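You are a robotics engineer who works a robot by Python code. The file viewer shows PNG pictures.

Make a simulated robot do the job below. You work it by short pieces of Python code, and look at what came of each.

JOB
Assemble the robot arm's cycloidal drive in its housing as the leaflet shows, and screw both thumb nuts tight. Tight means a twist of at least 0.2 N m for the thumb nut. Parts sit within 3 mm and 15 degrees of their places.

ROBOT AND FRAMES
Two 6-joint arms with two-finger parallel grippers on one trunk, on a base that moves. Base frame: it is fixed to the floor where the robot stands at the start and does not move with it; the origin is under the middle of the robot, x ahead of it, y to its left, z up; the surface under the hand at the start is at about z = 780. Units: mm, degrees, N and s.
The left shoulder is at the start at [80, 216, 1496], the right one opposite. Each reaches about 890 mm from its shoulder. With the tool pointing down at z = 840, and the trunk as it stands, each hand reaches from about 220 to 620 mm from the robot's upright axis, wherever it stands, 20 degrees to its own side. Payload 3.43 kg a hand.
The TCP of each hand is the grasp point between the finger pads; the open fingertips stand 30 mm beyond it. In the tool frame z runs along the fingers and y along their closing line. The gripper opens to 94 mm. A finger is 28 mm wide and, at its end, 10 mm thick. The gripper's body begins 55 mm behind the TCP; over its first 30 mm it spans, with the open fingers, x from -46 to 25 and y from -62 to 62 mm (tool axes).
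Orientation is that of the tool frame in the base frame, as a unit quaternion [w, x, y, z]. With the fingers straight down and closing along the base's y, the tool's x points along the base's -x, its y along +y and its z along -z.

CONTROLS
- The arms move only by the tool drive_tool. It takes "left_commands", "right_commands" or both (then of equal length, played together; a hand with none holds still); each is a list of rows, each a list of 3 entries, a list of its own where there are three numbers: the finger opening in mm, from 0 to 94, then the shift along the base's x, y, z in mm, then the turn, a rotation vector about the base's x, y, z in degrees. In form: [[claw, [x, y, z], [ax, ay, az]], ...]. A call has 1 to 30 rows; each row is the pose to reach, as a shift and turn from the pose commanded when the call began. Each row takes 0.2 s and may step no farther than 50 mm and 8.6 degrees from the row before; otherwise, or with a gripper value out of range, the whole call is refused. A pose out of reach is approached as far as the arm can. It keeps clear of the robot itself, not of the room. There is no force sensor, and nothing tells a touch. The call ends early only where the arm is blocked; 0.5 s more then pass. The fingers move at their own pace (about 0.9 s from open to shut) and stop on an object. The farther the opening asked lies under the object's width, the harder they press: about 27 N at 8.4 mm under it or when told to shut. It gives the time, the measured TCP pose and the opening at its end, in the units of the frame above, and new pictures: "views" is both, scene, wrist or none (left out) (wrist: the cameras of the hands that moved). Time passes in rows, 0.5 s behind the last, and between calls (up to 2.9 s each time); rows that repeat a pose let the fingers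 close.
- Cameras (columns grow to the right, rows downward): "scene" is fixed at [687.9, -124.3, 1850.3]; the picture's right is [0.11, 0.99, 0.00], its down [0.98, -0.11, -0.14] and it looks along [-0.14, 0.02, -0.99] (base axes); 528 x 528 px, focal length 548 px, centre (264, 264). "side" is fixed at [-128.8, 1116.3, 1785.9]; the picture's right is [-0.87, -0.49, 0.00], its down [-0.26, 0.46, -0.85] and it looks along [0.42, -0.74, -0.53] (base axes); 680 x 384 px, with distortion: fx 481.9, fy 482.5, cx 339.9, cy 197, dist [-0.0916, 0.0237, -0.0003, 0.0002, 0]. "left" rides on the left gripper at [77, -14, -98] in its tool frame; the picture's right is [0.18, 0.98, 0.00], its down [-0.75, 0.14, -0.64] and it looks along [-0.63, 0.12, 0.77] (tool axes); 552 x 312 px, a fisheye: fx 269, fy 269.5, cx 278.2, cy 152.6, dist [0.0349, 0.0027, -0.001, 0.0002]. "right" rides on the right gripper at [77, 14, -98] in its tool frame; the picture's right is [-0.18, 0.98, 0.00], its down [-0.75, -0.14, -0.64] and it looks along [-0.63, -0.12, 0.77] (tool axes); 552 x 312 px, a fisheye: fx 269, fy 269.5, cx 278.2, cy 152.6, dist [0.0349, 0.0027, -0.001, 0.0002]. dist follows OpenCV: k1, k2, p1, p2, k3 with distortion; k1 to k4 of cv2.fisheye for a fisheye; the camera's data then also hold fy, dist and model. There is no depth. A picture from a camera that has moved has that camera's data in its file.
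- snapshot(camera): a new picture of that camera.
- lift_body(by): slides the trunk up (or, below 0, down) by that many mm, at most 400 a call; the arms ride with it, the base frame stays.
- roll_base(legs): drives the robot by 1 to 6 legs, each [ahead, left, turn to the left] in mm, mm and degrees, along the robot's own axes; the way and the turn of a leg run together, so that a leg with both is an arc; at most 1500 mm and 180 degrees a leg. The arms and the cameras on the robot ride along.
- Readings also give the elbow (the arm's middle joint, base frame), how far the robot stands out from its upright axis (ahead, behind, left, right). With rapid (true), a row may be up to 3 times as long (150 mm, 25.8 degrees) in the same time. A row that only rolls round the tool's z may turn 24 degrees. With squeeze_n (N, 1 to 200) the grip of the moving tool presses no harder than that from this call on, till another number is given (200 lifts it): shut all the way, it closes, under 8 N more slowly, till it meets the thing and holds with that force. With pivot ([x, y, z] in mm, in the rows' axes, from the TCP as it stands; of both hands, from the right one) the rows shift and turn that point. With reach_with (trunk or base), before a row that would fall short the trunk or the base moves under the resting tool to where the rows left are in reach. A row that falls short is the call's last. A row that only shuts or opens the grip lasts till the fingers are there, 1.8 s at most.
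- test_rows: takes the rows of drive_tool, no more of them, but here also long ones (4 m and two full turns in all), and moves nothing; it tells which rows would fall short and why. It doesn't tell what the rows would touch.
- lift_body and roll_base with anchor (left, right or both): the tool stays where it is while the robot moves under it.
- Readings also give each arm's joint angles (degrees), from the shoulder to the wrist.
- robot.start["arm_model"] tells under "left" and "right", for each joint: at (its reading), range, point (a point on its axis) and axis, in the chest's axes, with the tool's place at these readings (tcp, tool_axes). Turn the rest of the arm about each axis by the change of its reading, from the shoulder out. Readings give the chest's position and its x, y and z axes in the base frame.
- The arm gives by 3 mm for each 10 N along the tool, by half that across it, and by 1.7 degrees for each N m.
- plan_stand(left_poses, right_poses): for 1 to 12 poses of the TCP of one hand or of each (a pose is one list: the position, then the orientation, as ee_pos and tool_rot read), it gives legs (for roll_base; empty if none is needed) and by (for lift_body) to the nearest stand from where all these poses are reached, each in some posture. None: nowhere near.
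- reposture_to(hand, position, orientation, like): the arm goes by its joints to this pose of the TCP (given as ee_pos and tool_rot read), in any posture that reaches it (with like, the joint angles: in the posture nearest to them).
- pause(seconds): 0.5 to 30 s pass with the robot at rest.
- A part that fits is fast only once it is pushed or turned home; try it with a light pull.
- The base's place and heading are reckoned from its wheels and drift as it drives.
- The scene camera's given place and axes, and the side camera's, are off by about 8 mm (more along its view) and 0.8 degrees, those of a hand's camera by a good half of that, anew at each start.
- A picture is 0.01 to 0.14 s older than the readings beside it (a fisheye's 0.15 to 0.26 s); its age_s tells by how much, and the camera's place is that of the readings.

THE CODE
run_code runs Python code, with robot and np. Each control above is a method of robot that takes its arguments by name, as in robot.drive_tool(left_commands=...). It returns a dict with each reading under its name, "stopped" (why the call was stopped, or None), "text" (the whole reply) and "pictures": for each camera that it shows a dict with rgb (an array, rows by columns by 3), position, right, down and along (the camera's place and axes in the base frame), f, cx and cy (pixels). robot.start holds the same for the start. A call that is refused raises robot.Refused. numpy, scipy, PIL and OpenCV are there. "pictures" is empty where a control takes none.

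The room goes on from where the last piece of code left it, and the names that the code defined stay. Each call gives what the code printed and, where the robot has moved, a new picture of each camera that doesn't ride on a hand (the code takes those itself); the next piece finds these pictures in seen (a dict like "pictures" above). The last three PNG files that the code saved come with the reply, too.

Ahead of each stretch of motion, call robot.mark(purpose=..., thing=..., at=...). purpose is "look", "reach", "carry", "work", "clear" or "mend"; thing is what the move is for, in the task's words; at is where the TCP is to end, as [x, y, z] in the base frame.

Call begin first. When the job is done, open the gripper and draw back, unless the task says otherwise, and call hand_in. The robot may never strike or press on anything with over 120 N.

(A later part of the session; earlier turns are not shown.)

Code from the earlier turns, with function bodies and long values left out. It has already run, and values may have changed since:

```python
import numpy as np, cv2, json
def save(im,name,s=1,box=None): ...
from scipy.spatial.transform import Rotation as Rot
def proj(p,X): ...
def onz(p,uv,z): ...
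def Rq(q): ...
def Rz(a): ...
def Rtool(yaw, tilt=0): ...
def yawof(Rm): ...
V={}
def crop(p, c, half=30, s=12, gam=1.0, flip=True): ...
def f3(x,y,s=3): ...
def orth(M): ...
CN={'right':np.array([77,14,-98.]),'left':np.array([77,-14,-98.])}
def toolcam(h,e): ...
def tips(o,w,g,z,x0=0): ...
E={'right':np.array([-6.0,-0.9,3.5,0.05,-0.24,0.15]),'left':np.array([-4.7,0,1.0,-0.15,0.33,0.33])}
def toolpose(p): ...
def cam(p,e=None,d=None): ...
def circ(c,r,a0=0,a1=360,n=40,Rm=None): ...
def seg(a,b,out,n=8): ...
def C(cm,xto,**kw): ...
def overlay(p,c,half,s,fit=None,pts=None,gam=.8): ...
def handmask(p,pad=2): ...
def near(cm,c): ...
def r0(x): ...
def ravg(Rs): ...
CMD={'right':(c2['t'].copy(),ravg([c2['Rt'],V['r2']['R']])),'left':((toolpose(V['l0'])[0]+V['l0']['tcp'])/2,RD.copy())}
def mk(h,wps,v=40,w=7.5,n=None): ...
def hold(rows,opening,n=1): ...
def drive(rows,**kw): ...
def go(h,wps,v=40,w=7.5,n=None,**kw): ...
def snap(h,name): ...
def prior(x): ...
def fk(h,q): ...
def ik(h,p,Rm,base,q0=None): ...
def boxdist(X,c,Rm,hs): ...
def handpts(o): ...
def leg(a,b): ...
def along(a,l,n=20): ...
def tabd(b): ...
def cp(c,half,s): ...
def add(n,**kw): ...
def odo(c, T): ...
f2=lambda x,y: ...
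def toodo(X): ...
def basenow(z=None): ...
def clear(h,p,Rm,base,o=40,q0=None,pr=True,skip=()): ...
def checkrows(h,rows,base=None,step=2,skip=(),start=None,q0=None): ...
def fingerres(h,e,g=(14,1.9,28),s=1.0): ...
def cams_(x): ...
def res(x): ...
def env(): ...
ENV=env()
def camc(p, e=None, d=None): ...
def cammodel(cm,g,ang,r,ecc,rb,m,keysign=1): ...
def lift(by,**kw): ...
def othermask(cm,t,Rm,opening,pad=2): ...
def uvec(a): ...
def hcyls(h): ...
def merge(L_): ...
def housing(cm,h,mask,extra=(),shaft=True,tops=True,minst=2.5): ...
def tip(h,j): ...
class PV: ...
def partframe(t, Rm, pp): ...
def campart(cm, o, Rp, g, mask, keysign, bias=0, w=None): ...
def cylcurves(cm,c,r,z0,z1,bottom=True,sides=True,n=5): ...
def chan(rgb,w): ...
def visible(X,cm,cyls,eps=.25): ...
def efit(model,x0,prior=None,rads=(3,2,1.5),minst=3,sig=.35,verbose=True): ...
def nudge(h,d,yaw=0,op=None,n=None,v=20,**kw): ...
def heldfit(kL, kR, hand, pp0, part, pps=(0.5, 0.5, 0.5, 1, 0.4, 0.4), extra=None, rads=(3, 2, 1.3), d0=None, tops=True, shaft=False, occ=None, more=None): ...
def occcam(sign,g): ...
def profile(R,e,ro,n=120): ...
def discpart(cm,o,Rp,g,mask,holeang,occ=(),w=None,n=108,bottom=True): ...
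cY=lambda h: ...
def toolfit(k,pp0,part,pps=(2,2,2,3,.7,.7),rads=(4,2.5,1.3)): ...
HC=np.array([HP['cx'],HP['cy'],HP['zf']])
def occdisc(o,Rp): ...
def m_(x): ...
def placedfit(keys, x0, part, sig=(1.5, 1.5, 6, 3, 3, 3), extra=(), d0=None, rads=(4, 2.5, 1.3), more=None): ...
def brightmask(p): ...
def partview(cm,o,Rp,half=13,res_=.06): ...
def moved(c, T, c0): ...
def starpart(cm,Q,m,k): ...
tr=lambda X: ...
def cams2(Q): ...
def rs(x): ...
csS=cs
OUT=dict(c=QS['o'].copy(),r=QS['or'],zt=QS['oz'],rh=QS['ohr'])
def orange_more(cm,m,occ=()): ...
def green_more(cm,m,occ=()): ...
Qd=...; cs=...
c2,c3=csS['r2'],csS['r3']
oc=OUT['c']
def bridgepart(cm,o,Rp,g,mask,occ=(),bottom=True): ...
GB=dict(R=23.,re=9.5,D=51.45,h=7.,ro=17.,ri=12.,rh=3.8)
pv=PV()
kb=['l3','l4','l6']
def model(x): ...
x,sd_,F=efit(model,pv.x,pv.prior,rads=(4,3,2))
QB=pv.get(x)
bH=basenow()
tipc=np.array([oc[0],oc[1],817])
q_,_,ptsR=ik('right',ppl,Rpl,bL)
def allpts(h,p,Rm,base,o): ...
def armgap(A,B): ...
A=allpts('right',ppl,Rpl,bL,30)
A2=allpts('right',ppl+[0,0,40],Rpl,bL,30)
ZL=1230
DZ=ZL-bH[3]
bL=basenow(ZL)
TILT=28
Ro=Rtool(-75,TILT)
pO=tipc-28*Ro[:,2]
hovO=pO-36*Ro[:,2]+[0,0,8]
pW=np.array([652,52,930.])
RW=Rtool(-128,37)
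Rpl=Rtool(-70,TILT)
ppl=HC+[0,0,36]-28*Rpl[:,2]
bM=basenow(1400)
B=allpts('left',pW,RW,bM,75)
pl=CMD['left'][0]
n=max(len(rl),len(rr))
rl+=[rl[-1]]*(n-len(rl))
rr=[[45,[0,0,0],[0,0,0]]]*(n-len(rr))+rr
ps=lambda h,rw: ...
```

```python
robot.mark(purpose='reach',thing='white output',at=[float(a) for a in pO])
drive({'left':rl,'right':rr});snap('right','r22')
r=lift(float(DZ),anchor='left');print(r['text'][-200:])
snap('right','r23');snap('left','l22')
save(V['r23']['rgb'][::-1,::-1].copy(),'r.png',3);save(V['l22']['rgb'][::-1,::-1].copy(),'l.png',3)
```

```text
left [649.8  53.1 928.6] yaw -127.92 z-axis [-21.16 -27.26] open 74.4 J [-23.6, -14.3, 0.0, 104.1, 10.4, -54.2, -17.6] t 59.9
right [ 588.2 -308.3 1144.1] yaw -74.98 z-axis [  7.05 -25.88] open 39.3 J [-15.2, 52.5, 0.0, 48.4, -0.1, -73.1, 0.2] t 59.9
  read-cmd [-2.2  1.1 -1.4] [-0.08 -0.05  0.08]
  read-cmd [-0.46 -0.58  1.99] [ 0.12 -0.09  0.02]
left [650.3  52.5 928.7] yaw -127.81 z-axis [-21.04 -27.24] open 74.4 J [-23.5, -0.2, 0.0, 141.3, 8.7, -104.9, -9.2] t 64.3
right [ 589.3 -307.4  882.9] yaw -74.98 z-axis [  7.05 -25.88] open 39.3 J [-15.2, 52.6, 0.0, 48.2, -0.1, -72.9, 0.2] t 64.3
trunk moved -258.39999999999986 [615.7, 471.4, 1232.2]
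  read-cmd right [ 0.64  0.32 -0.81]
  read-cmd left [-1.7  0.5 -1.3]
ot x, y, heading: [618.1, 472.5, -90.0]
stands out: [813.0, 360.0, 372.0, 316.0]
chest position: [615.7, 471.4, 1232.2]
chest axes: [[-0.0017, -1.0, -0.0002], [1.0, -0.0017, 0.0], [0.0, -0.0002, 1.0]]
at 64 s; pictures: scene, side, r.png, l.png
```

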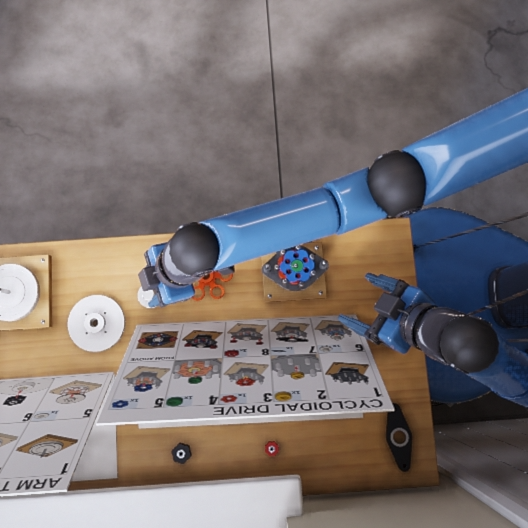

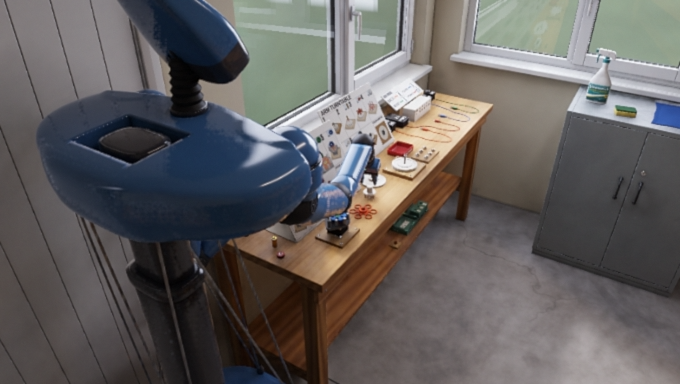

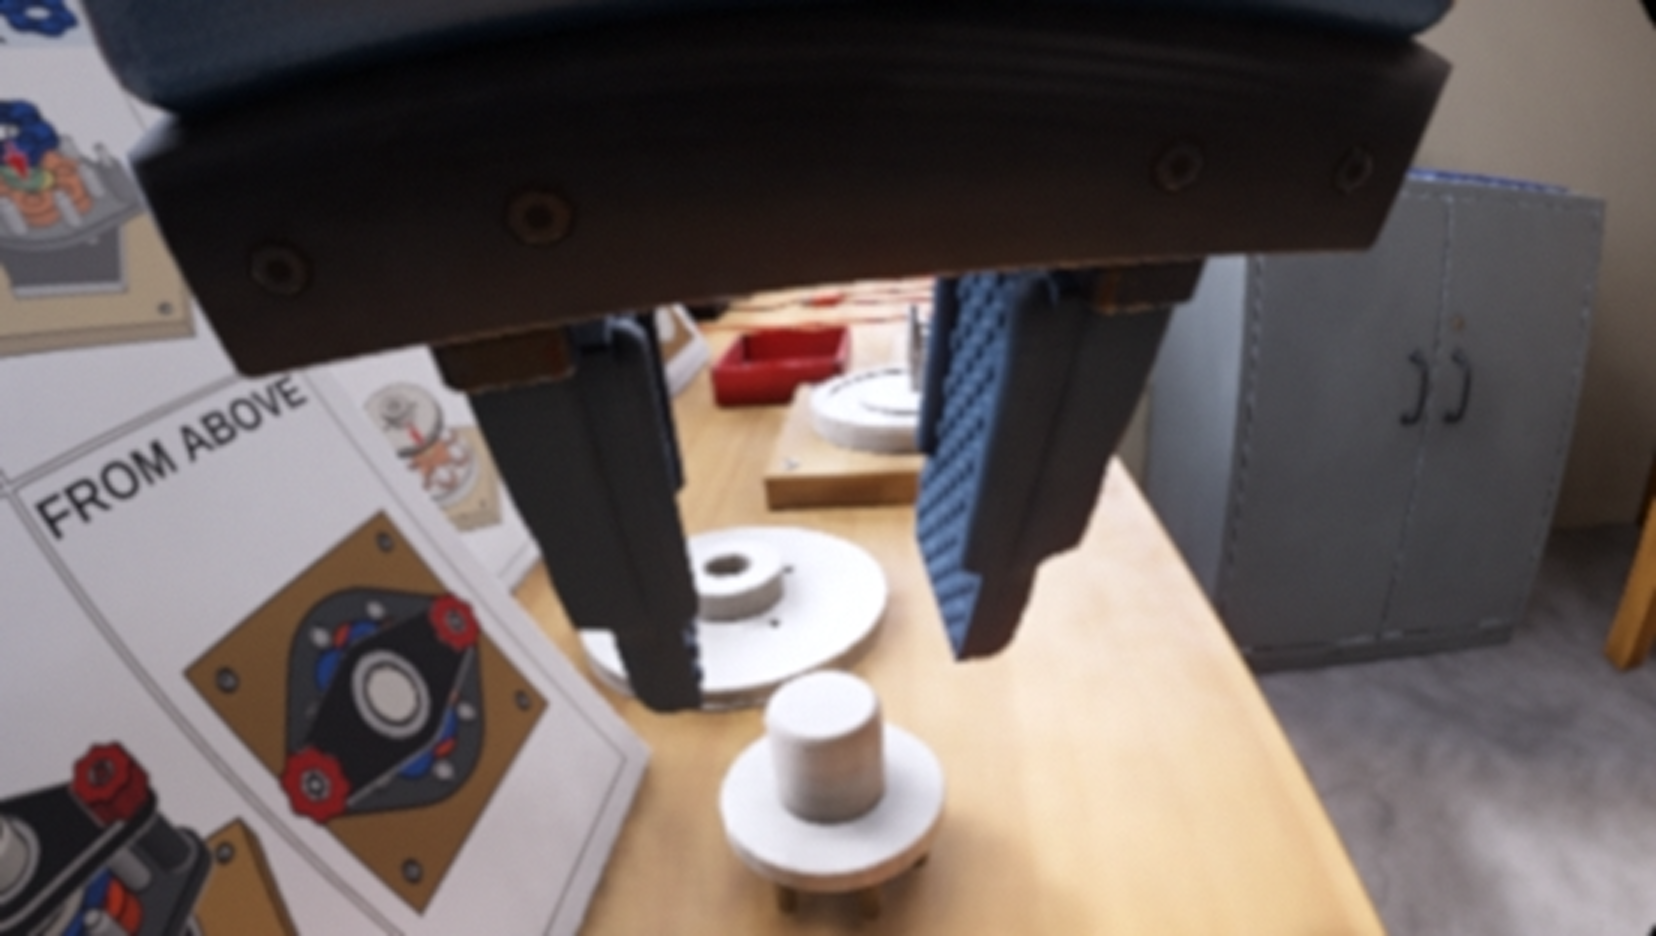

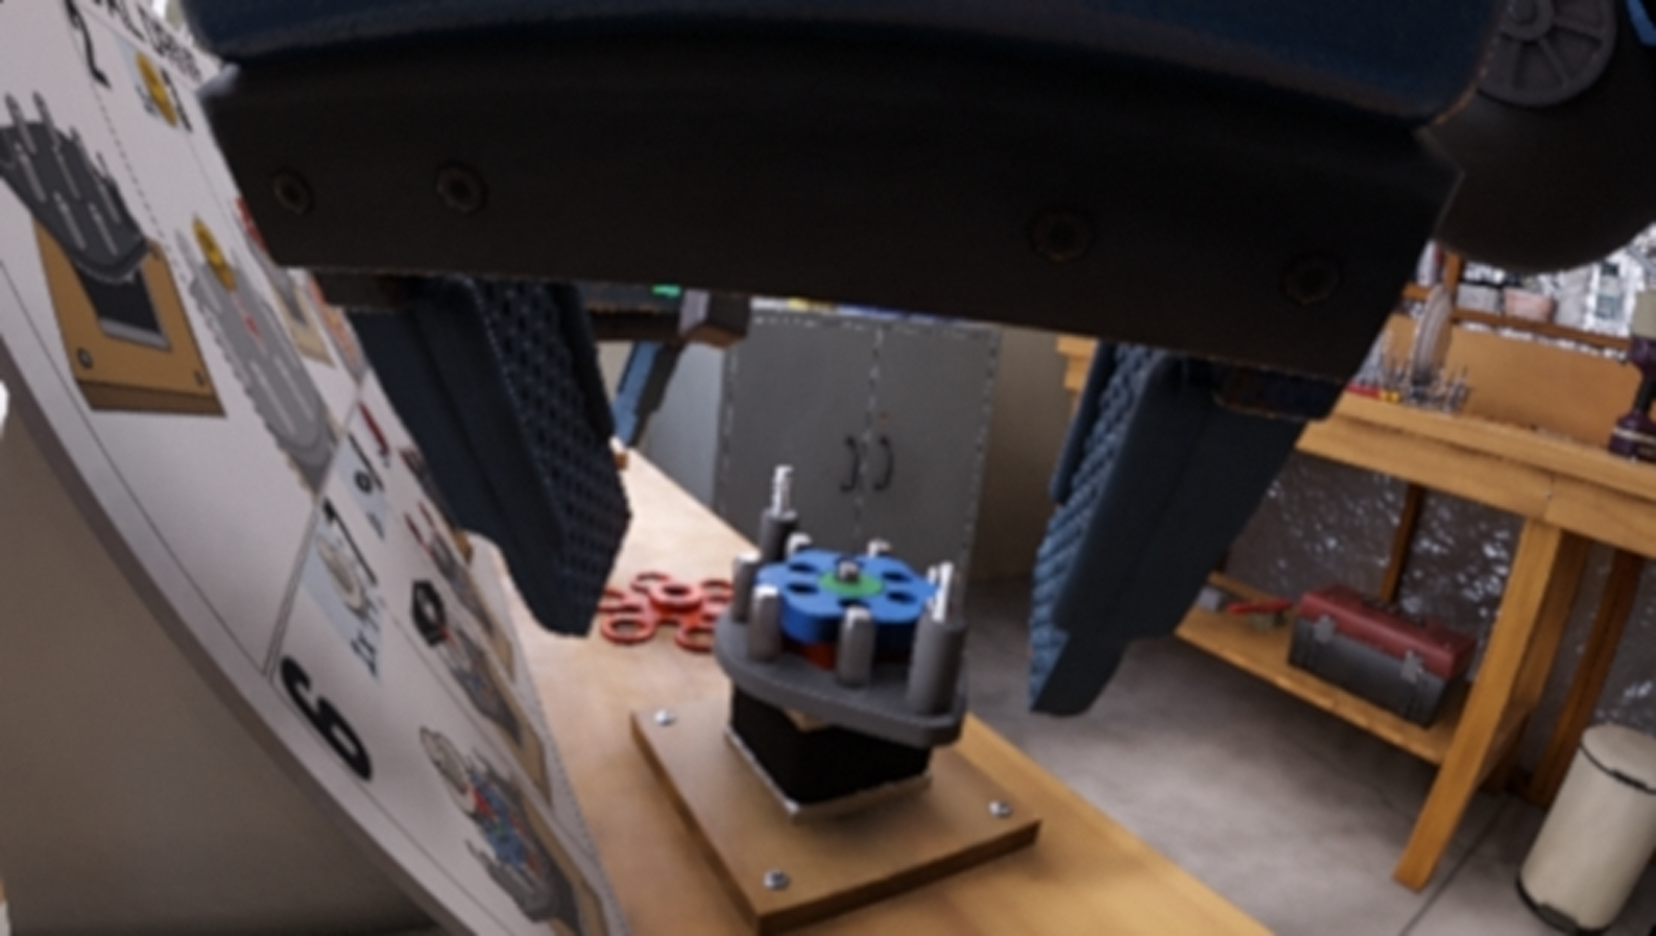

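```python
def xf(xt,o,Rp): return xt[0]@Rp.T+o,xt[1]@Rp.T,xt[2]@Rp.T
def outpart(cm,o,Rp,g,mask,occ=(),pins=True):
    lc=dict(position=Rp.T@(cm['position']-o));a=near(lc,np.zeros(3));z0=np.zeros(3)
    own=[(0,0,g['rh'],0,g['hh']-1),(0,0,g['r'],-g['tf'],0)]
    L_=[circ(z0,g['r'],n=60)]+cylcurves(lc,z0,g['r'],-g['tf'],0,sides=False)+[circ([0,0,-g['tf']],g['r'],a-75,a+75,n=16)]+cylcurves(lc,z0,g['rh'],0,g['hh']-2,n=8)+[circ([0,0,g['hh']-.4],g['rh']-.4,a+100,a+260,n=14)]
    xt=merge(L_);w_=xf(xt,o,Rp);out=[C(cm,w_,mask=mask,ok=visible(xt[0],lc,own)&visible(w_[0],cm,occ),minst=2)]
    if pins:
        L_=[]
        for j in range(6):
            c=g['Rp']*uvec(60*j);L_+=cylcurves(lc,c,g['rp'],-g['tf']-g['Lp']+1,-g['tf']-1,bottom=False,n=8);a=near(lc,c);L_.append(circ(c+[0,0,-g['tf']-g['Lp']+.5],g['rp']-.5,a-50,a+50,n=3))
        xt=merge(L_);w_=xf(xt,o,Rp);own2=own+[(*(g['Rp']*uvec(60*j))[:2],g['rp'],-g['tf']-g['Lp'],-g['tf']) for j in range(6)]
        out.append(C(cm,w_,mask=mask,ok=visible(xt[0],lc,[(c[0],c[1],c[2]+(1 if i==1 else 0),c[3],c[4]) for i,c in enumerate(own2)],.6)&visible(w_[0],cm,occ),minst=1.5))
    return out
GU=dict(r=24.5,tf=5.,rh=10.9,hh=23.9,Rp=18.8,rp=2.5,Lp=20.)
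c23=camc(V['r23']);print(onz(c23,f3(823,705),830.6),oc)
oc2=onz(c23,f3(823,705),830.6)
pv=PV();pv.add('c',[oc2[0],oc2[1],807],[4,4,2]);pv.add('a',-4.8,3);pv.add('c0',oc,[1,1,.7])
for k,v in GU.items(): pv.add(k,v,{'r':.15,'Rp':.2,'rh':.2}.get(k,.8))
def model(x):
    Q=pv.get(x);out=outpart(c23,Q['c'],Rz(Q['a']),Q,V['r23']['mask'])
    for k in('r1','r2','r3','r4'): out+=outpart(csS[k],Q['c0'],Rz(Q['a']),Q,V[k]['mask'],pins=k in('r2','r3'))
    return out
x,sd_,F=efit(model,pv.x,pv.prior,rads=(4,2.5,1.5,1.2));QU=pv.get(x);print({k:np.round(v,2).tolist() for k,v in QU.items()},sd_)
save(np.hstack([overlay(c23,(274,47),(47,47),10,F,gam=.7),overlay(csS['r2'],(303,175),(47,47),10,F,gam=.6)]),'a.png')
```

```text
[ 594.11 -330.62  830.6 ] [ 596.44 -336.74  807.09]
n 470 med|r| 0.16 px >1px 0.01
{'c': [594.13, -330.5, 807.46], 'a': -4.47, 'c0': [596.24, -336.47, 807.63], 'r': 24.42, 'tf': 6.0, 'rh': 11.94, 'hh': 23.15, 'Rp': 18.45, 'rp': 2.45, 'Lp': 18.71} [0.04 0.19 0.21 0.16 0.08 0.03 0.1  0.03 0.07 0.03 0.11 0.07 0.05 0.13]
at 64 s; pictures: a.png
```

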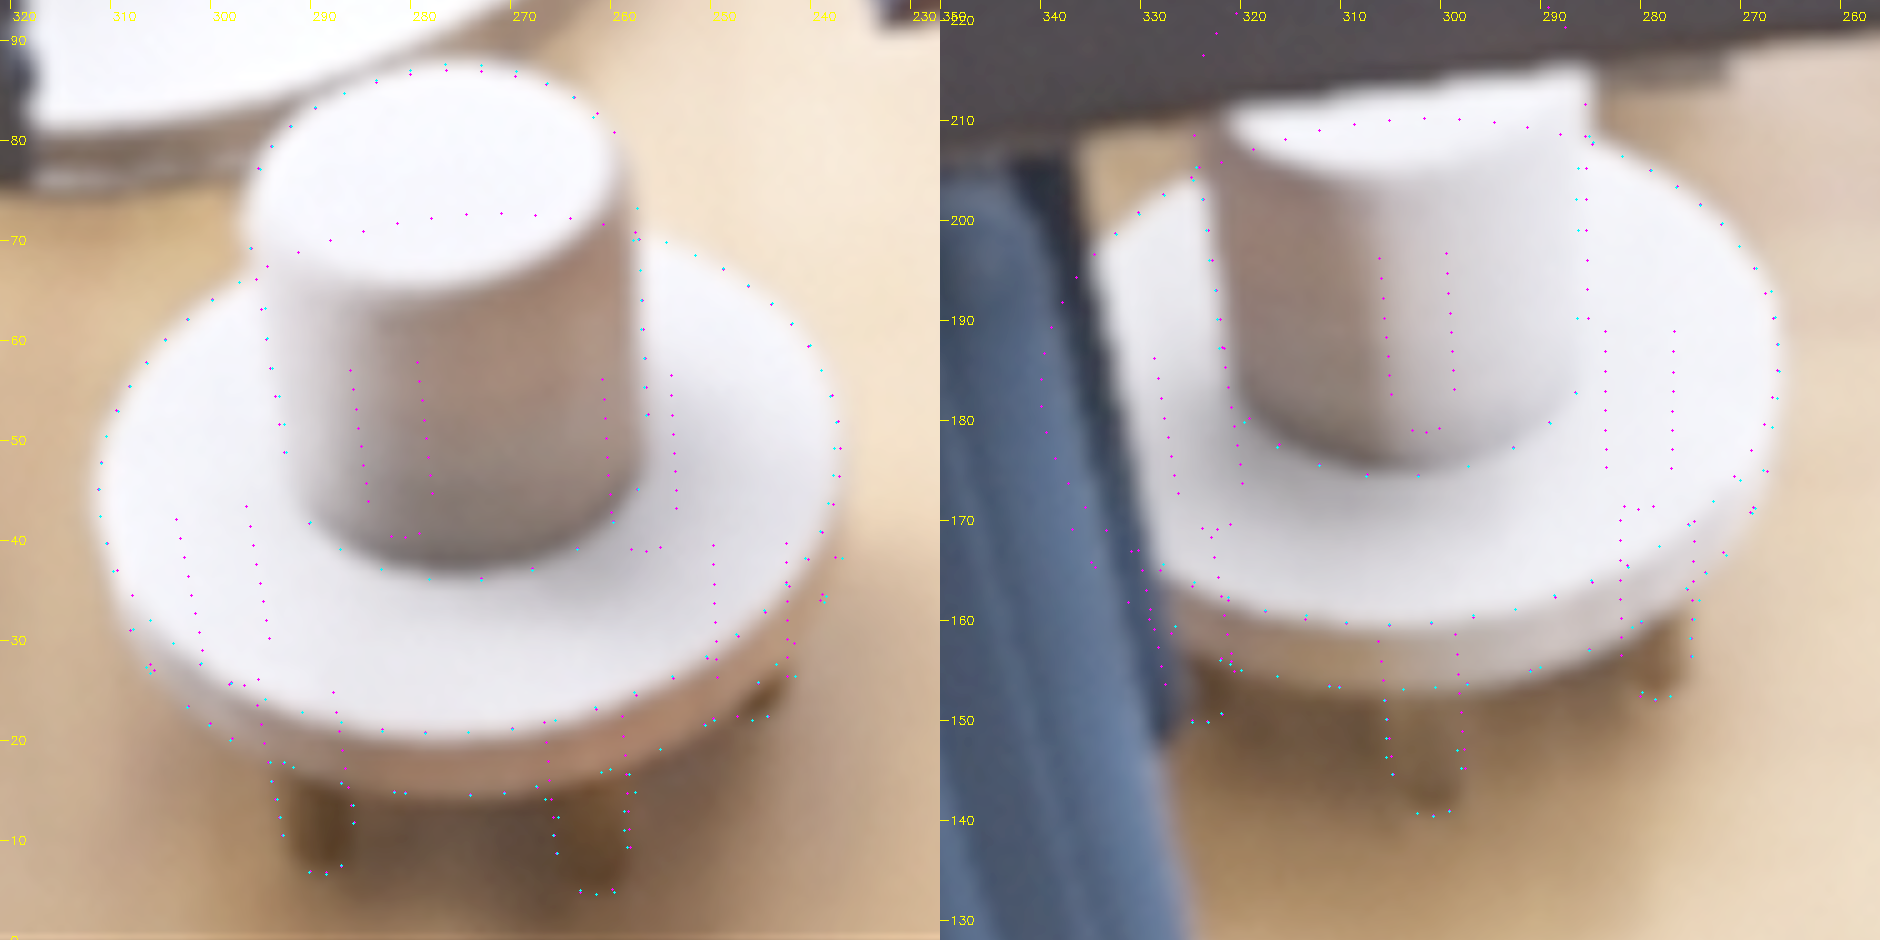

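```python
import inspect
print(Ro,pO,tipc)
cm=camc(V['r23']);print(cm['t'],CMD['right'][0])
o=QU['c'];uv=proj(cm,o[None])[0];print(uv)
F=([*outpart(cm,o,Rz(QU['a']),QU,V['r23']['mask'])],None)
im,f=crop(cm,uv,(110,70),6,.9)
for m in F[0]:
    for a in f(proj(cm,m['X'][m['ok']])): cv2.circle(im,(int(a[0]),int(a[1])),1,(255,0,255),-1)
save(im,'a.png');save(V['r23']['rgb'][::-1,::-1].copy(),'b.png',2)
```

```text
[[-0.23  0.97  0.12]
 [ 0.85  0.26 -0.45]
 [-0.47  0.   -0.88]] [ 593.03 -324.05  841.72] [ 596.44 -336.74  817.  ]
[ 588.92 -307.5   883.04] [ 588.66 -307.72  883.71]
[274.24  49.2 ]
at 64 s; pictures: a.png, b.png
```

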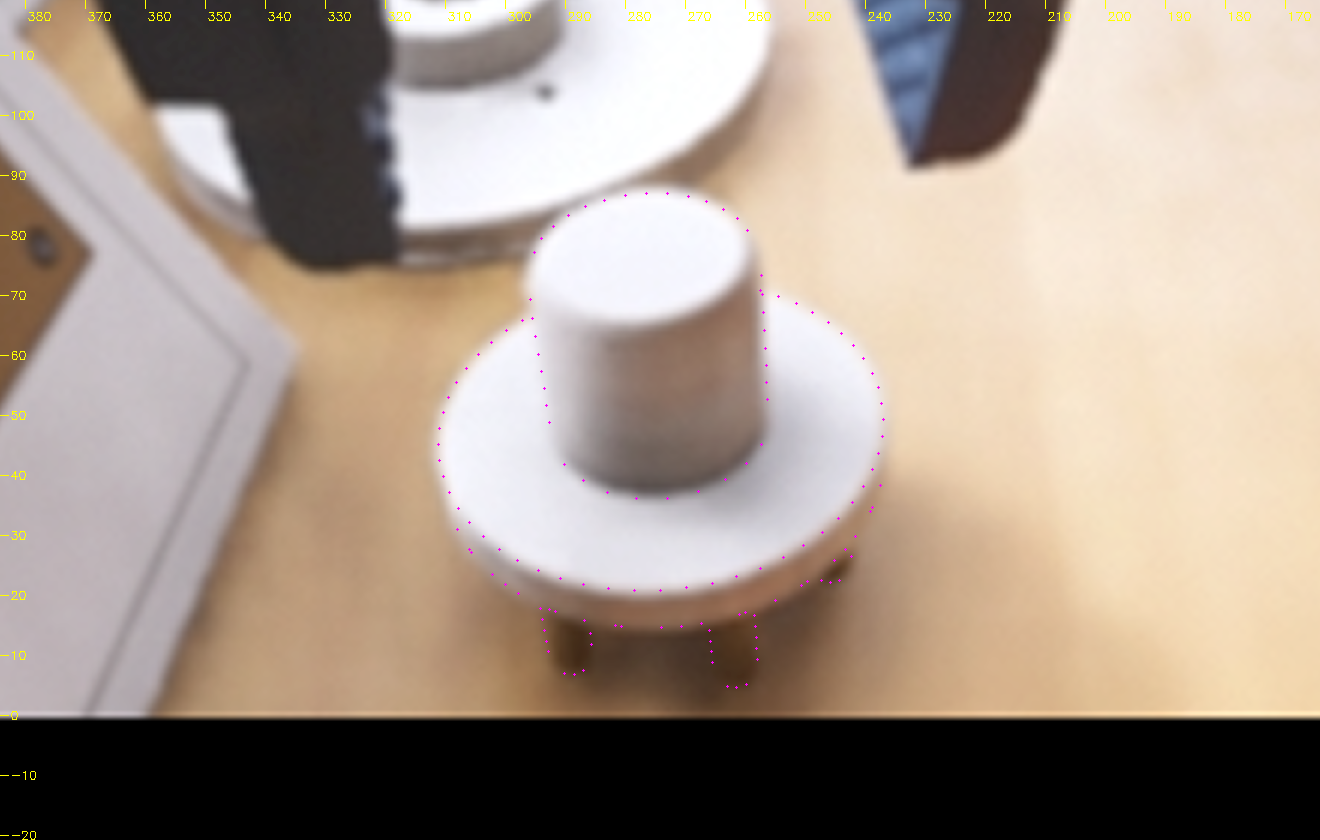

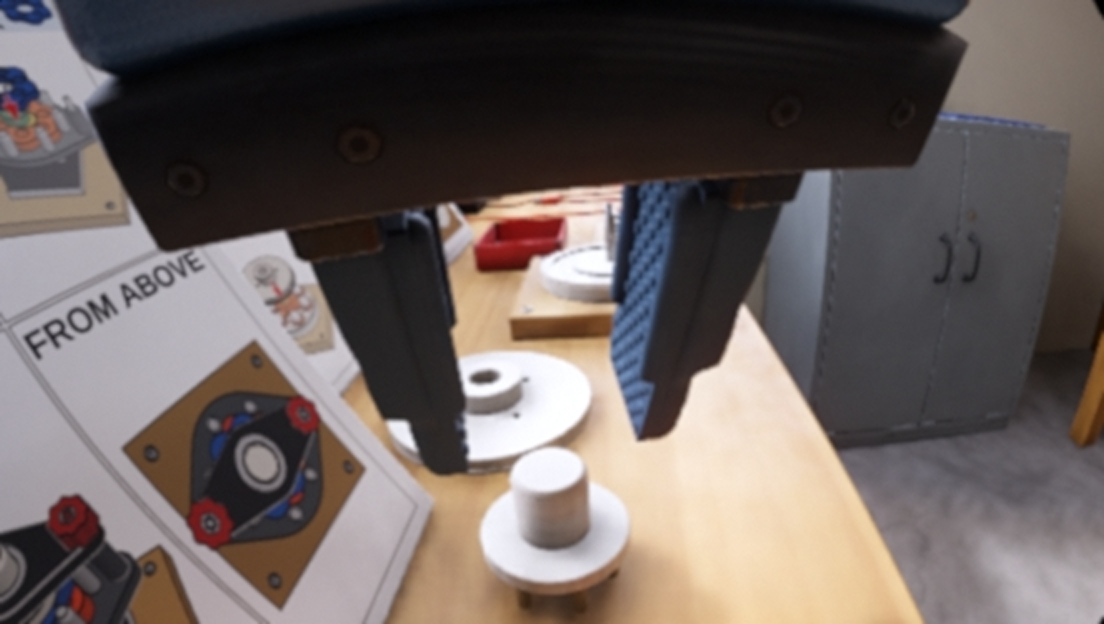

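```python
fw=np.r_[Ro[:2,2]/np.linalg.norm(Ro[:2,2]),0]
tipc=np.r_[QU['c'][:2],818.5]+4*fw;pO=tipc-28*Ro[:,2]+(CMD['right'][0]-camc(V['r23'])['t'])*[1,1,.5];print(pO)
rows=mk('right',[(pO,Ro,40)],v=16);checkrows('right',rows,skip=('table',))
robot.mark(purpose='reach',thing='white output',at=[float(a) for a in pO])
drive({'right':rows})
snap('right','r24');cm=camc(V['r24']);print(cm['t'])
im,f=crop(cm,(276,85),(110,70),6,.9)
for m in outpart(cm,QU['c'],Rz(QU['a']),QU,V['r24']['mask']):
    for a in f(proj(cm,m['X'][m['ok']])): cv2.circle(im,(int(a[0]),int(a[1])),1,(255,0,255),-1)
save(im,'a.png')
```

```text
[ 591.5  -321.88  843.55]
right 4 rows; min [((32.0, 'fing', 'leaf'), 3, np.float64(0.0)), ((36.0, 'fing', 'leaf'), 2, np.float64(0.0))] max err 0.0 end q [-15.  58.   0.  30.  -0. -60.   0.]
right [ 591.7 -321.3  841.2] yaw -74.98 z-axis [  7.05 -25.88] open 39.3 J [-15.1, 58.3, 0.0, 29.6, 0.0, -59.9, 0.1] t 65.6
  read-cmd [ 0.2   0.58 -2.35] [ 0.12 -0.09  0.02]
[ 591.57 -321.68  842.51]
at 66 s; pictures: scene, side, a.png
```

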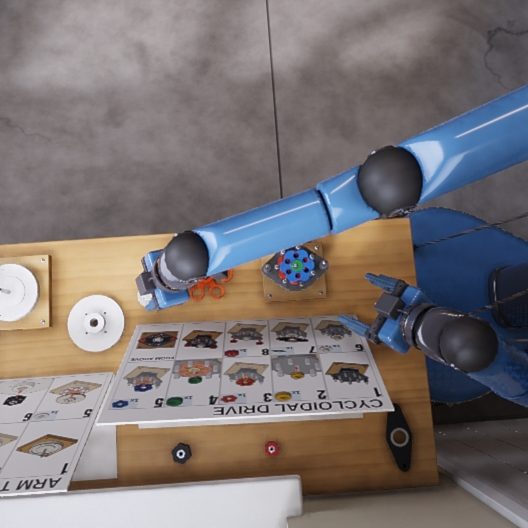

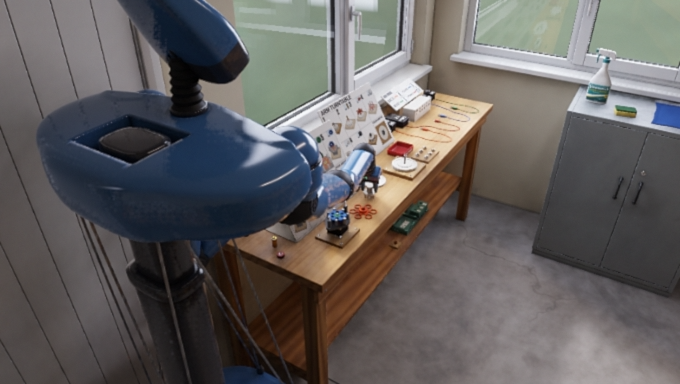

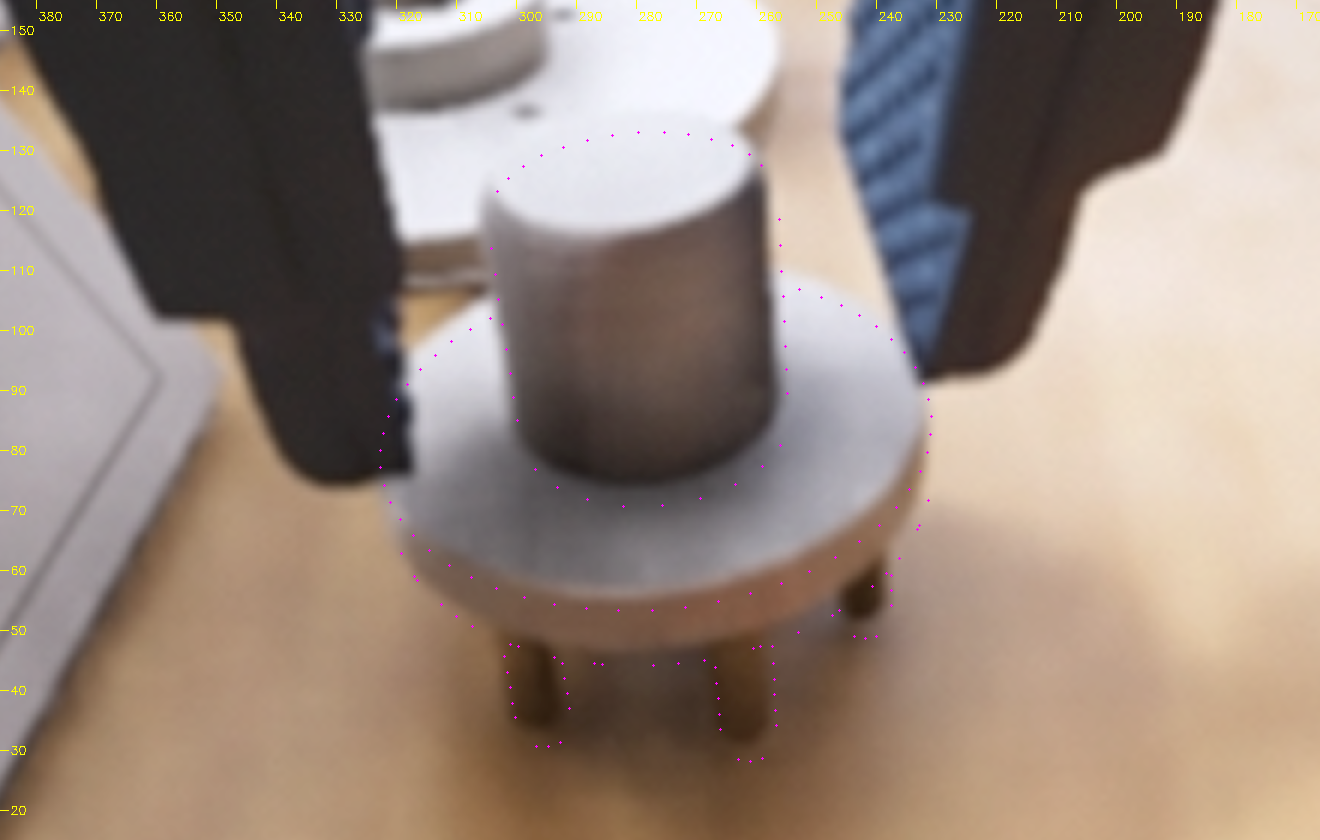

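```python
cm=camc(V['r24'])
def topp(t,Rm,o,Rp):
    # inverse of partframe
    from scipy.optimize import least_squares
    def f(x):
        _,R2=partframe(t,Rm,np.r_[0,0,0,x]);return Rot.from_matrix(R2@Rp.T).as_rotvec()
    best=min((least_squares(f,[s,0,ty]) for s in(-120,0,120) for ty in(-20,20)),key=lambda r:r.cost+1e-9*np.abs(r.x).sum())
    return np.r_[Rm.T@(o-t),best.x]
pp0=topp(cm['t'],cm['Rt'],QU['c'],Rz(QU['a']));print(pp0)
opart=lambda cm,o,Rp,m:outpart(cm,o,Rp,QU,m)
ppO,cm,F=toolfit('r24',pp0,opart,pps=(2,2,2,3,.4,.4),rads=(5,2.5,1.3))
o,Rp=partframe(cm['t'],cm['Rt'],ppO);print(o,np.degrees(np.arctan2(Rp[1,0],Rp[0,0])),np.degrees(Rp[:2,2]))
for xx in(-14,0,14): print(xx,Rp.T@(cm['t']+cm['Rt']@[xx,0,28]-o))
save(overlay(cm,(276,85),(110,70),6,F),'a.png')
```

```text
[ 8.28  0.14 35.27 70.58  0.08 27.88]
n 129 med|r| 0.23 px >1px 0.04
in tool [ 7.17  0.74 33.66 70.26  0.57 27.82] sd [0.07 0.04 0.17 0.25 0.14 0.15]
[ 594.76 -330.56  809.4 ] -4.904221156853725 [0.44 0.18]
-14 [  4.63 -15.42  14.88]
0 [ 0.48 -3.76  8.35]
14 [-3.67  7.91  1.81]
at 66 s; pictures: a.png
```

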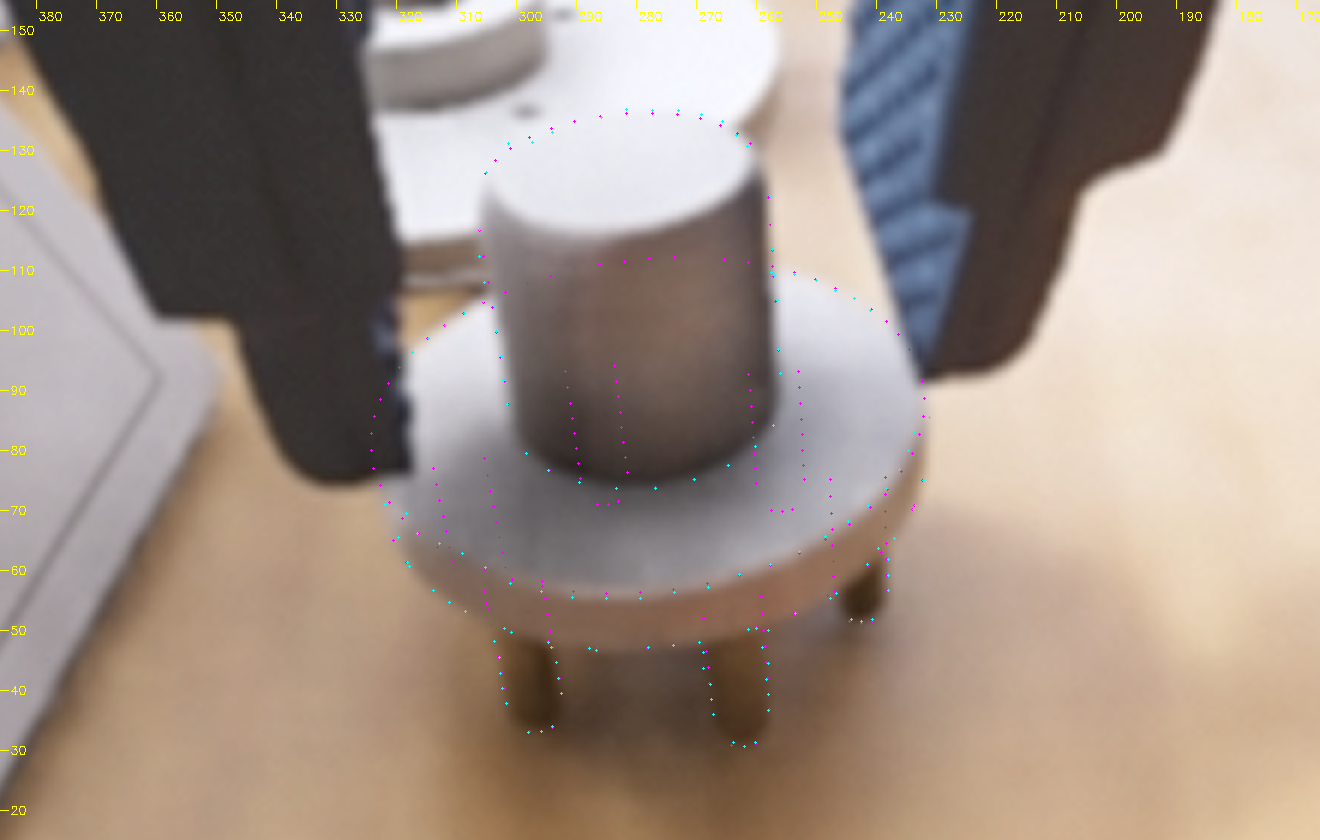

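```python
d=Ro[:,1]*.6+[0,0,1.0]
rows=hold([[10,[float(a) for a in d],[0,0,0]]],10,4)
drive({'right':rows})
snap('right','r25')
pp0=ppO+np.r_[-(Ro.T@d),0,0,0]
ppO,cm,F=toolfit('r25',pp0,opart,pps=(2,2,2,3,1,1),rads=(4,2.5,1.3))
o,Rp=partframe(cm['t'],cm['Rt'],ppO);print(o,np.degrees(np.arctan2(Rp[1,0],Rp[0,0])),np.degrees(Rp[:2,2]))
save(overlay(cm,(276,85),(110,70),6,F),'a.png')
Rn=Rtool(-70,28)
for zt in(1340,1360,1400):
    for dz in(26,65):
        clear('right',HC+[0,0,dz]-Rn@ppO[:3],Rn,basenow(zt),24,skip=('table',))
    clear('left',CMD['left'][0],CMD['left'][1],basenow(zt),75)
print(ENV)
```

```text
right [ 592.2 -320.8  843.6] yaw -74.98 z-axis [  7.05 -25.88] open 22.2 J [-15.2, 57.9, 0.0, 30.4, 0.0, -60.4, 0.2] t 66.6
  read-cmd [ 0.12  0.93 -0.95] [ 0.12 -0.09  0.02]
n 113 med|r| 0.27 px >1px 0.06
in tool [ 7.85  0.13 34.53 70.15  1.22 27.53] sd [0.07 0.04 0.17 0.3  0.21 0.19]
[ 594.87 -330.29  809.68] -5.184798538880801 [0.92 0.64]
right [566.6  -49.96 907.97] err 0.0 [-21.   6.   0. 110.  -0. -88.   1.] [(-20.0, 'fing', 'housing'), (50.0, 'body', 'housing'), (71.0, 'cam', 'housing'), (95.0, 'wrist', 'housing')]
right [566.6  -49.96 946.97] err 0.0 [-21.   8.   0. 114.  -0. -95.   1.] [(19.0, 'fing', 'housing'), (89.0, 'body', 'housing'), (103.0, 'cam', 'housing'), (117.0, 'fing', 'leaf')]
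left [652.  52. 930.] err 0.0 [-23. -11.   0. 129.   9. -82. -13.] [(28.0, 'fing', 'leaf'), (29.0, 'body', 'leaf'), (41.0, 'upper', 'knob'), (45.0, 'elb', 'knob')]
right [566.6  -49.96 907.97] err 0.0 [-21.   5.   0. 107.  -0. -84.   1.] [(-20.0, 'fing', 'housing'), (50.0, 'body', 'housing'), (71.0, 'cam', 'housing'), (95.0, 'wrist', 'housing')]
right [566.6  -49.96 946.97] err 0.0 [-21.   7.   0. 112.  -0. -91.   1.] [(19.0, 'fing', 'housing'), (89.0, 'body', 'housing'), (103.0, 'cam', 'housing'), (117.0, 'fing', 'leaf')]
left [652.  52. 930.] err 0.0 [-23. -12.   0. 126.   9. -78. -14.] [(28.0, 'fing', 'leaf'), (29.0, 'body', 'leaf'), (43.0, 'upper', 'knob'), (45.0, 'elb', 'knob')]
right [566.6  -49.96 907.97] err 0.0 [-21.   4.   0. 102.  -0. -77.   1.] [(-20.0, 'fing', 'housing'), (50.0, 'body', 'housing'), (71.0, 'cam', 'housing'), (95.0, 'wrist', 'housing')]
right [566.6  -49.96 946.97] err 0.0 [-21.   5.   0. 107.  -0. -84.   1.] [(19.0, 'fing', 'housing'), (89.0, 'body', 'housing'), (103.0, 'cam', 'housing'), (117.0, 'fing', 'leaf')]
left [652.  52. 930.] err 0.0 [-23. -14.   0. 120.   9. -71. -15.] [(28.0, 'fing', 'leaf'), (29.0, 'body', 'leaf'), (45.0, 'elb', 'knob'), (48.0, 'upper', 'knob')]
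{'leaf': (array([ 734.04, -156.88,  919.09]), array([[ 0.86,  0.02,  0.51],
       [-0.02,  1.  , -0.01],
       [-0.51,  0.  ,  0.86]]), array([  3.  , 212.  , 151.46])), 'sill': (array([1016.9 , -581.18,  872.  ]), array([[ 1.  ,  0.02,  0.  ],
       [-0.02,  1.  , -0.  ],
       [-0.  ,  0.  ,  1.  ]]), array([100, 500,  12])), 'wall': (array([1101.18,  591.5 , 1200.  ]), array([[ 1.  ,  0.02,  0.  ],
       [-0.02,  1.  , -0.  ],
       [-0.  ,  0.  ,  1.  ]]), array([ 100,  700, 1000])), 'wall2': (array([1084.97, -108.32,  700.  ]), array([[ 1.  ,  0.02,  0.  ],
       [-0.02,  1.  , -0.  ],
       [-0.  ,  0.  ,  1.  ]]), array([ 100, 1000,  160])), 'win': (array([1167.97, -132.32, 1200.  ]), array([[ 1.  ,  0.02,  0.  ],
       [-0.02,  1.  , -0.  ],
       [-0.  ,  0.  ,  1.  ]]), array([ 100, 1000, 1000])), 'rib': (array([797, -36, 840]), array([[ 1.  ,  0.02,  0.  ],
       [-0.02,  1.  , -0.  ],
       [-0.  ,  0.  ,  1.  ]]), array([45,  3, 60])), 'rib2': (array([782, -36, 930]), array([[ 1.  ,  0.02,  0.  ],
       [-0.02,  1.  , -0.  ],
       [-0.  ,  0.  ,  1.  ]]), array([40,  3, 60])), 'knob': (array([ 978.3,  333.3, 1012. ]), array([[ 1.  ,  0.02,  0.  ],
       [-0.02,  1.  , -0.  ],
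       [-0.  ,  0.  ,  1.  ]]), array([55, 30, 30])), 'housing': (array([571.35, -57.79, 840.  ]), array([[ 1.  ,  0.02,  0.  ],
       [-0.02,  1.  , -0.  ],
       [-0.  ,  0.  ,  1.  ]]), array([45, 62, 55])), 'tube': (array([717.7, 107. , 800. ]), array([[1., 0., 0.],
       [0., 1., 0.],
       [0., 0., 1.]]), array([ 9,  9, 21]))}
at 67 s; pictures: scene, side, a.png
```

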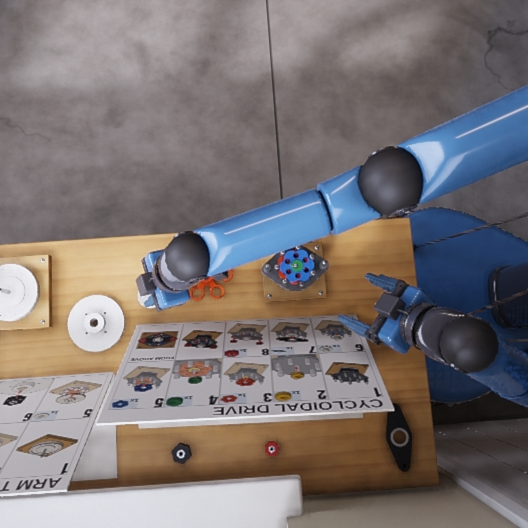

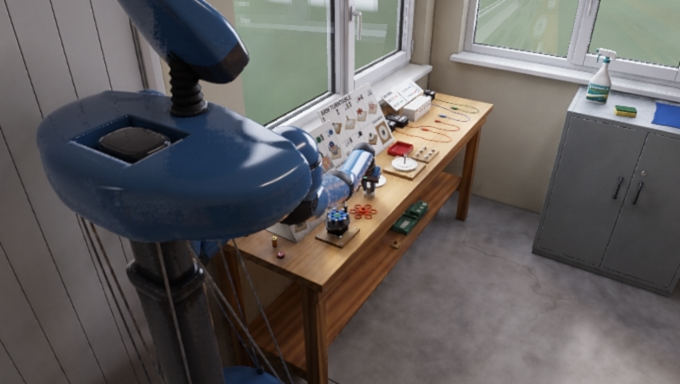

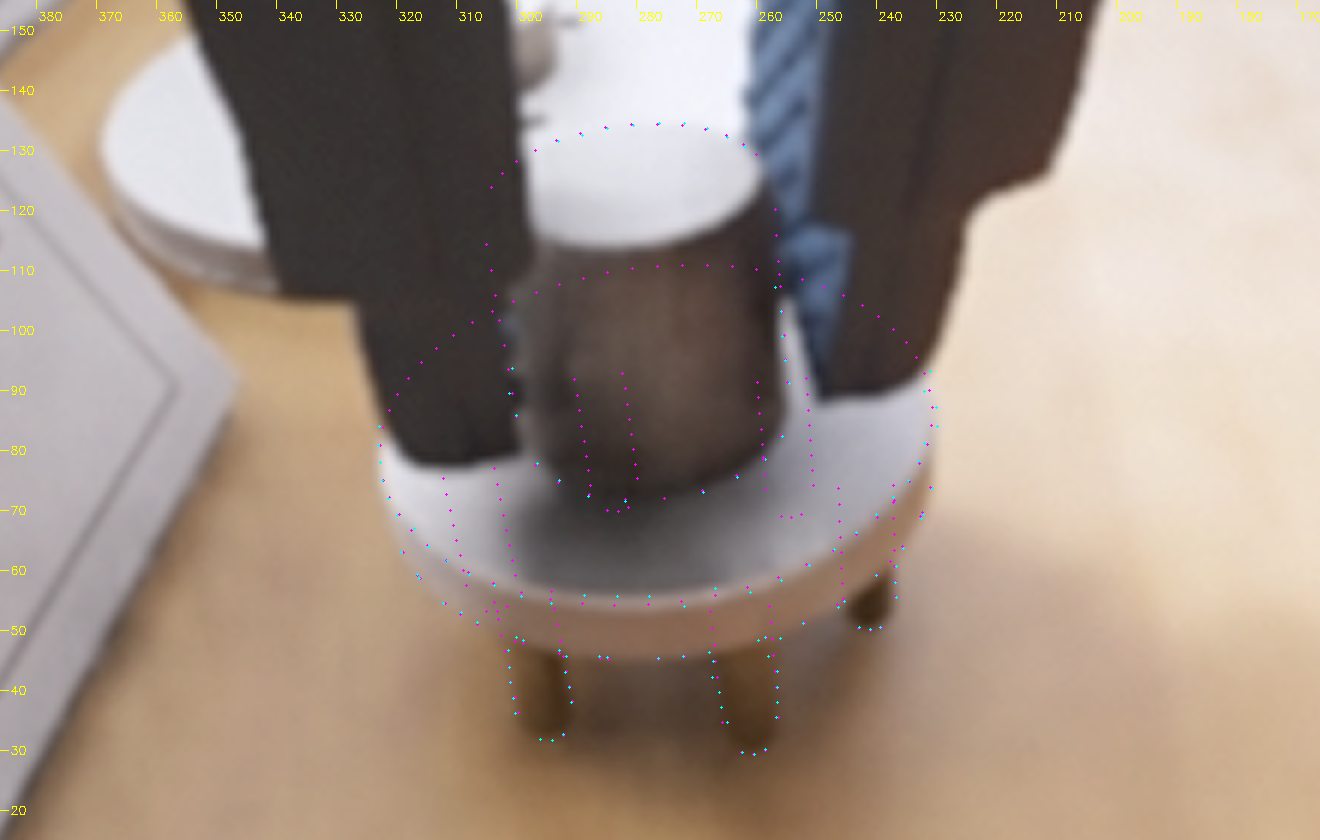

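```python
print([ (j['range']) for j in robot.start['arm_model']['right']['joints']] if 'joints' in robot.start['arm_model']['right'] else robot.start['arm_model']['right'])
Rn=Rtool(-69.8,28)
tgt=HC+[-.12,-.5,51];pH=tgt-Rn@ppO[:3];print(pH)
robot.mark(purpose='carry',thing='white output',at=[float(a) for a in HC+[-.12,-.5,26]-Rn@ppO[:3]])
lift(130,anchor='left')
p0=CMD['right'][0]
rows=mk('right',[([pH[0]+2,pH[1]-45,p0[2]-2],Rtool(-70.8,28),10),([pH[0],pH[1]-6,pH[2]+18],Rn,10),(pH,Rn,10)],v=36)
checkrows('right',rows,skip=('table',))
for rw in rows:
    o,Rp=partframe(p0+rw[1],Rot.from_rotvec(np.radians(rw[2])).as_matrix()@CMD['right'][1],ppO);print(o,o[2]-24.7)
print(robot.test_rows(right_commands=rows)['text'])
```

```text
{'at': [17.76, 10.88, 0.0, 104.47, -0.01, -115.16, -17.76], 'range': [[-107.0, 107.0], [-66.0, 124.0], [0.0, 0.0], [2.0, 147.0], [-164.0, 164.0], [-115.0, 115.0], [-172.0, 172.0]], 'point': [[79.6, -215.5, 102.1], [79.6, -215.6, 0.2], [99.2, -221.8, -106.5], [179.5, -247.5, -348.7], [282.0, -280.4, -338.6], [467.8, -339.9, -246.1], [468.1, -340.0, -316.1]], 'axis': [[0.0003, -0.0001, -1.0], [-0.305, -0.9523, 0.0], [0.0, 0.0, 0.0], [-0.305, -0.9523, 0.0], [0.8606, -0.2756, 0.4283], [-0.3051, -0.9523, 0.0001], [0.0033, -0.0011, -1.0]], 'slides': [False, False, False, False, False, False, False], 'tcp': [468.5, -340.1, -451.1], 'tool_axes': [[-1.0, 0.0001, -0.0033], [0.0001, 1.0, -0.0011], [0.0033, -0.0011, -1.0]]}
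[566.45 -50.47 932.97]
left [650.2  52.  927.4] yaw -127.81 z-axis [-21.04 -27.24] open 74.4 J [-23.5, -12.5, 0.0, 126.0, 8.7, -77.6, -13.4] t 69.2
right [ 591.2 -321.5  972.4] yaw -75.09 z-axis [  6.94 -25.81] open 22.2 J [-15.1, 58.1, 0.0, 30.0, 0.0, -60.3, 0.1] t 69.2
trunk moved 128.5999999999999 [615.5, 472.1, 1360.8]
  read-cmd right [-0.88  0.23 -0.75]
  read-cmd left [-1.8  0.  -2.6]
right 10 rows; min [((5.0, 'fing', 'housing'), 9, np.float64(0.0)), ((21.0, 'fing', 'housing'), 8, np.float64(0.0))] max err 0.0 end q [-21.   6.   0. 110.  -0. -89.   0.]
[ 592.25 -313.27  938.97] 914.2720032906425
[ 587.88 -279.22  938.92] 914.2228556146888
[ 583.97 -246.06  938.81] 914.1079521183973
[ 580.51 -213.71  938.61] 913.9099625641501
[ 577.48 -182.09  938.31] 913.6115567143294
[ 574.87 -151.12  937.9 ] 913.1954043313169
[ 572.67 -120.7   937.34] 912.644175177495
[570.79 -89.59 933.76] 909.0609334765438
[569.78 -63.93 914.76] 890.0637193303276
[569.78 -59.14 898.79] 874.0876959235334
every row is in reach
at 69 s; pictures: scene, side
```

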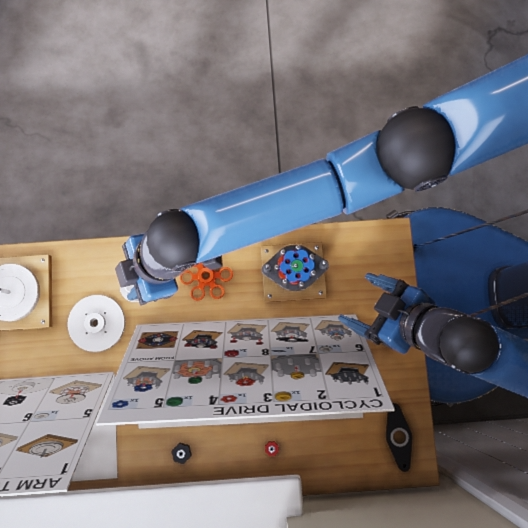

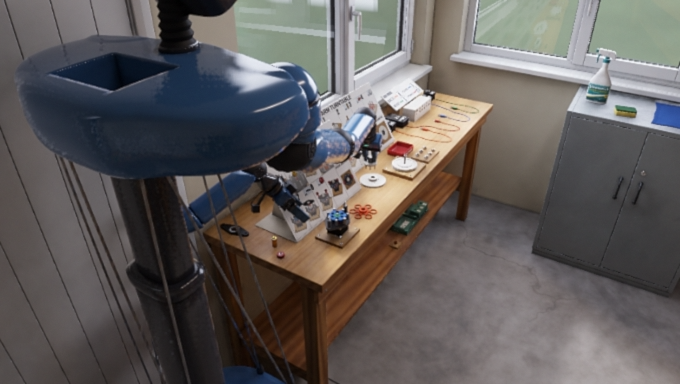

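```python
CMD['left']=(np.array([650.8,52.1,928.2]),CMD['left'][1])
try:
    print('gap',armgap(allpts('right',pH,Rn,basenow(),24),allpts('left',CMD['left'][0],CMD['left'][1],basenow(),75)))
except Exception as ex: print(ex)
drive({'right':rows})
snap('right','r26');snap('left','l23')
save(np.vstack([V['r26']['rgb'][::-1,::-1],V['l23']['rgb'][::-1,::-1]]),'a.png',2)
```

```text
gap 51.816284814076
right [566.3 -50.2 931.7] yaw -69.98 z-axis [  9.38 -25.17] open 22.4 J [-20.8, 6.4, 0.0, 110.2, -0.2, -88.7, 0.7] t 71.8
  read-cmd [-0.15  0.27 -1.27] [ 0.12 -0.19 -0.18]
at 72 s; pictures: scene, side, a.png
```

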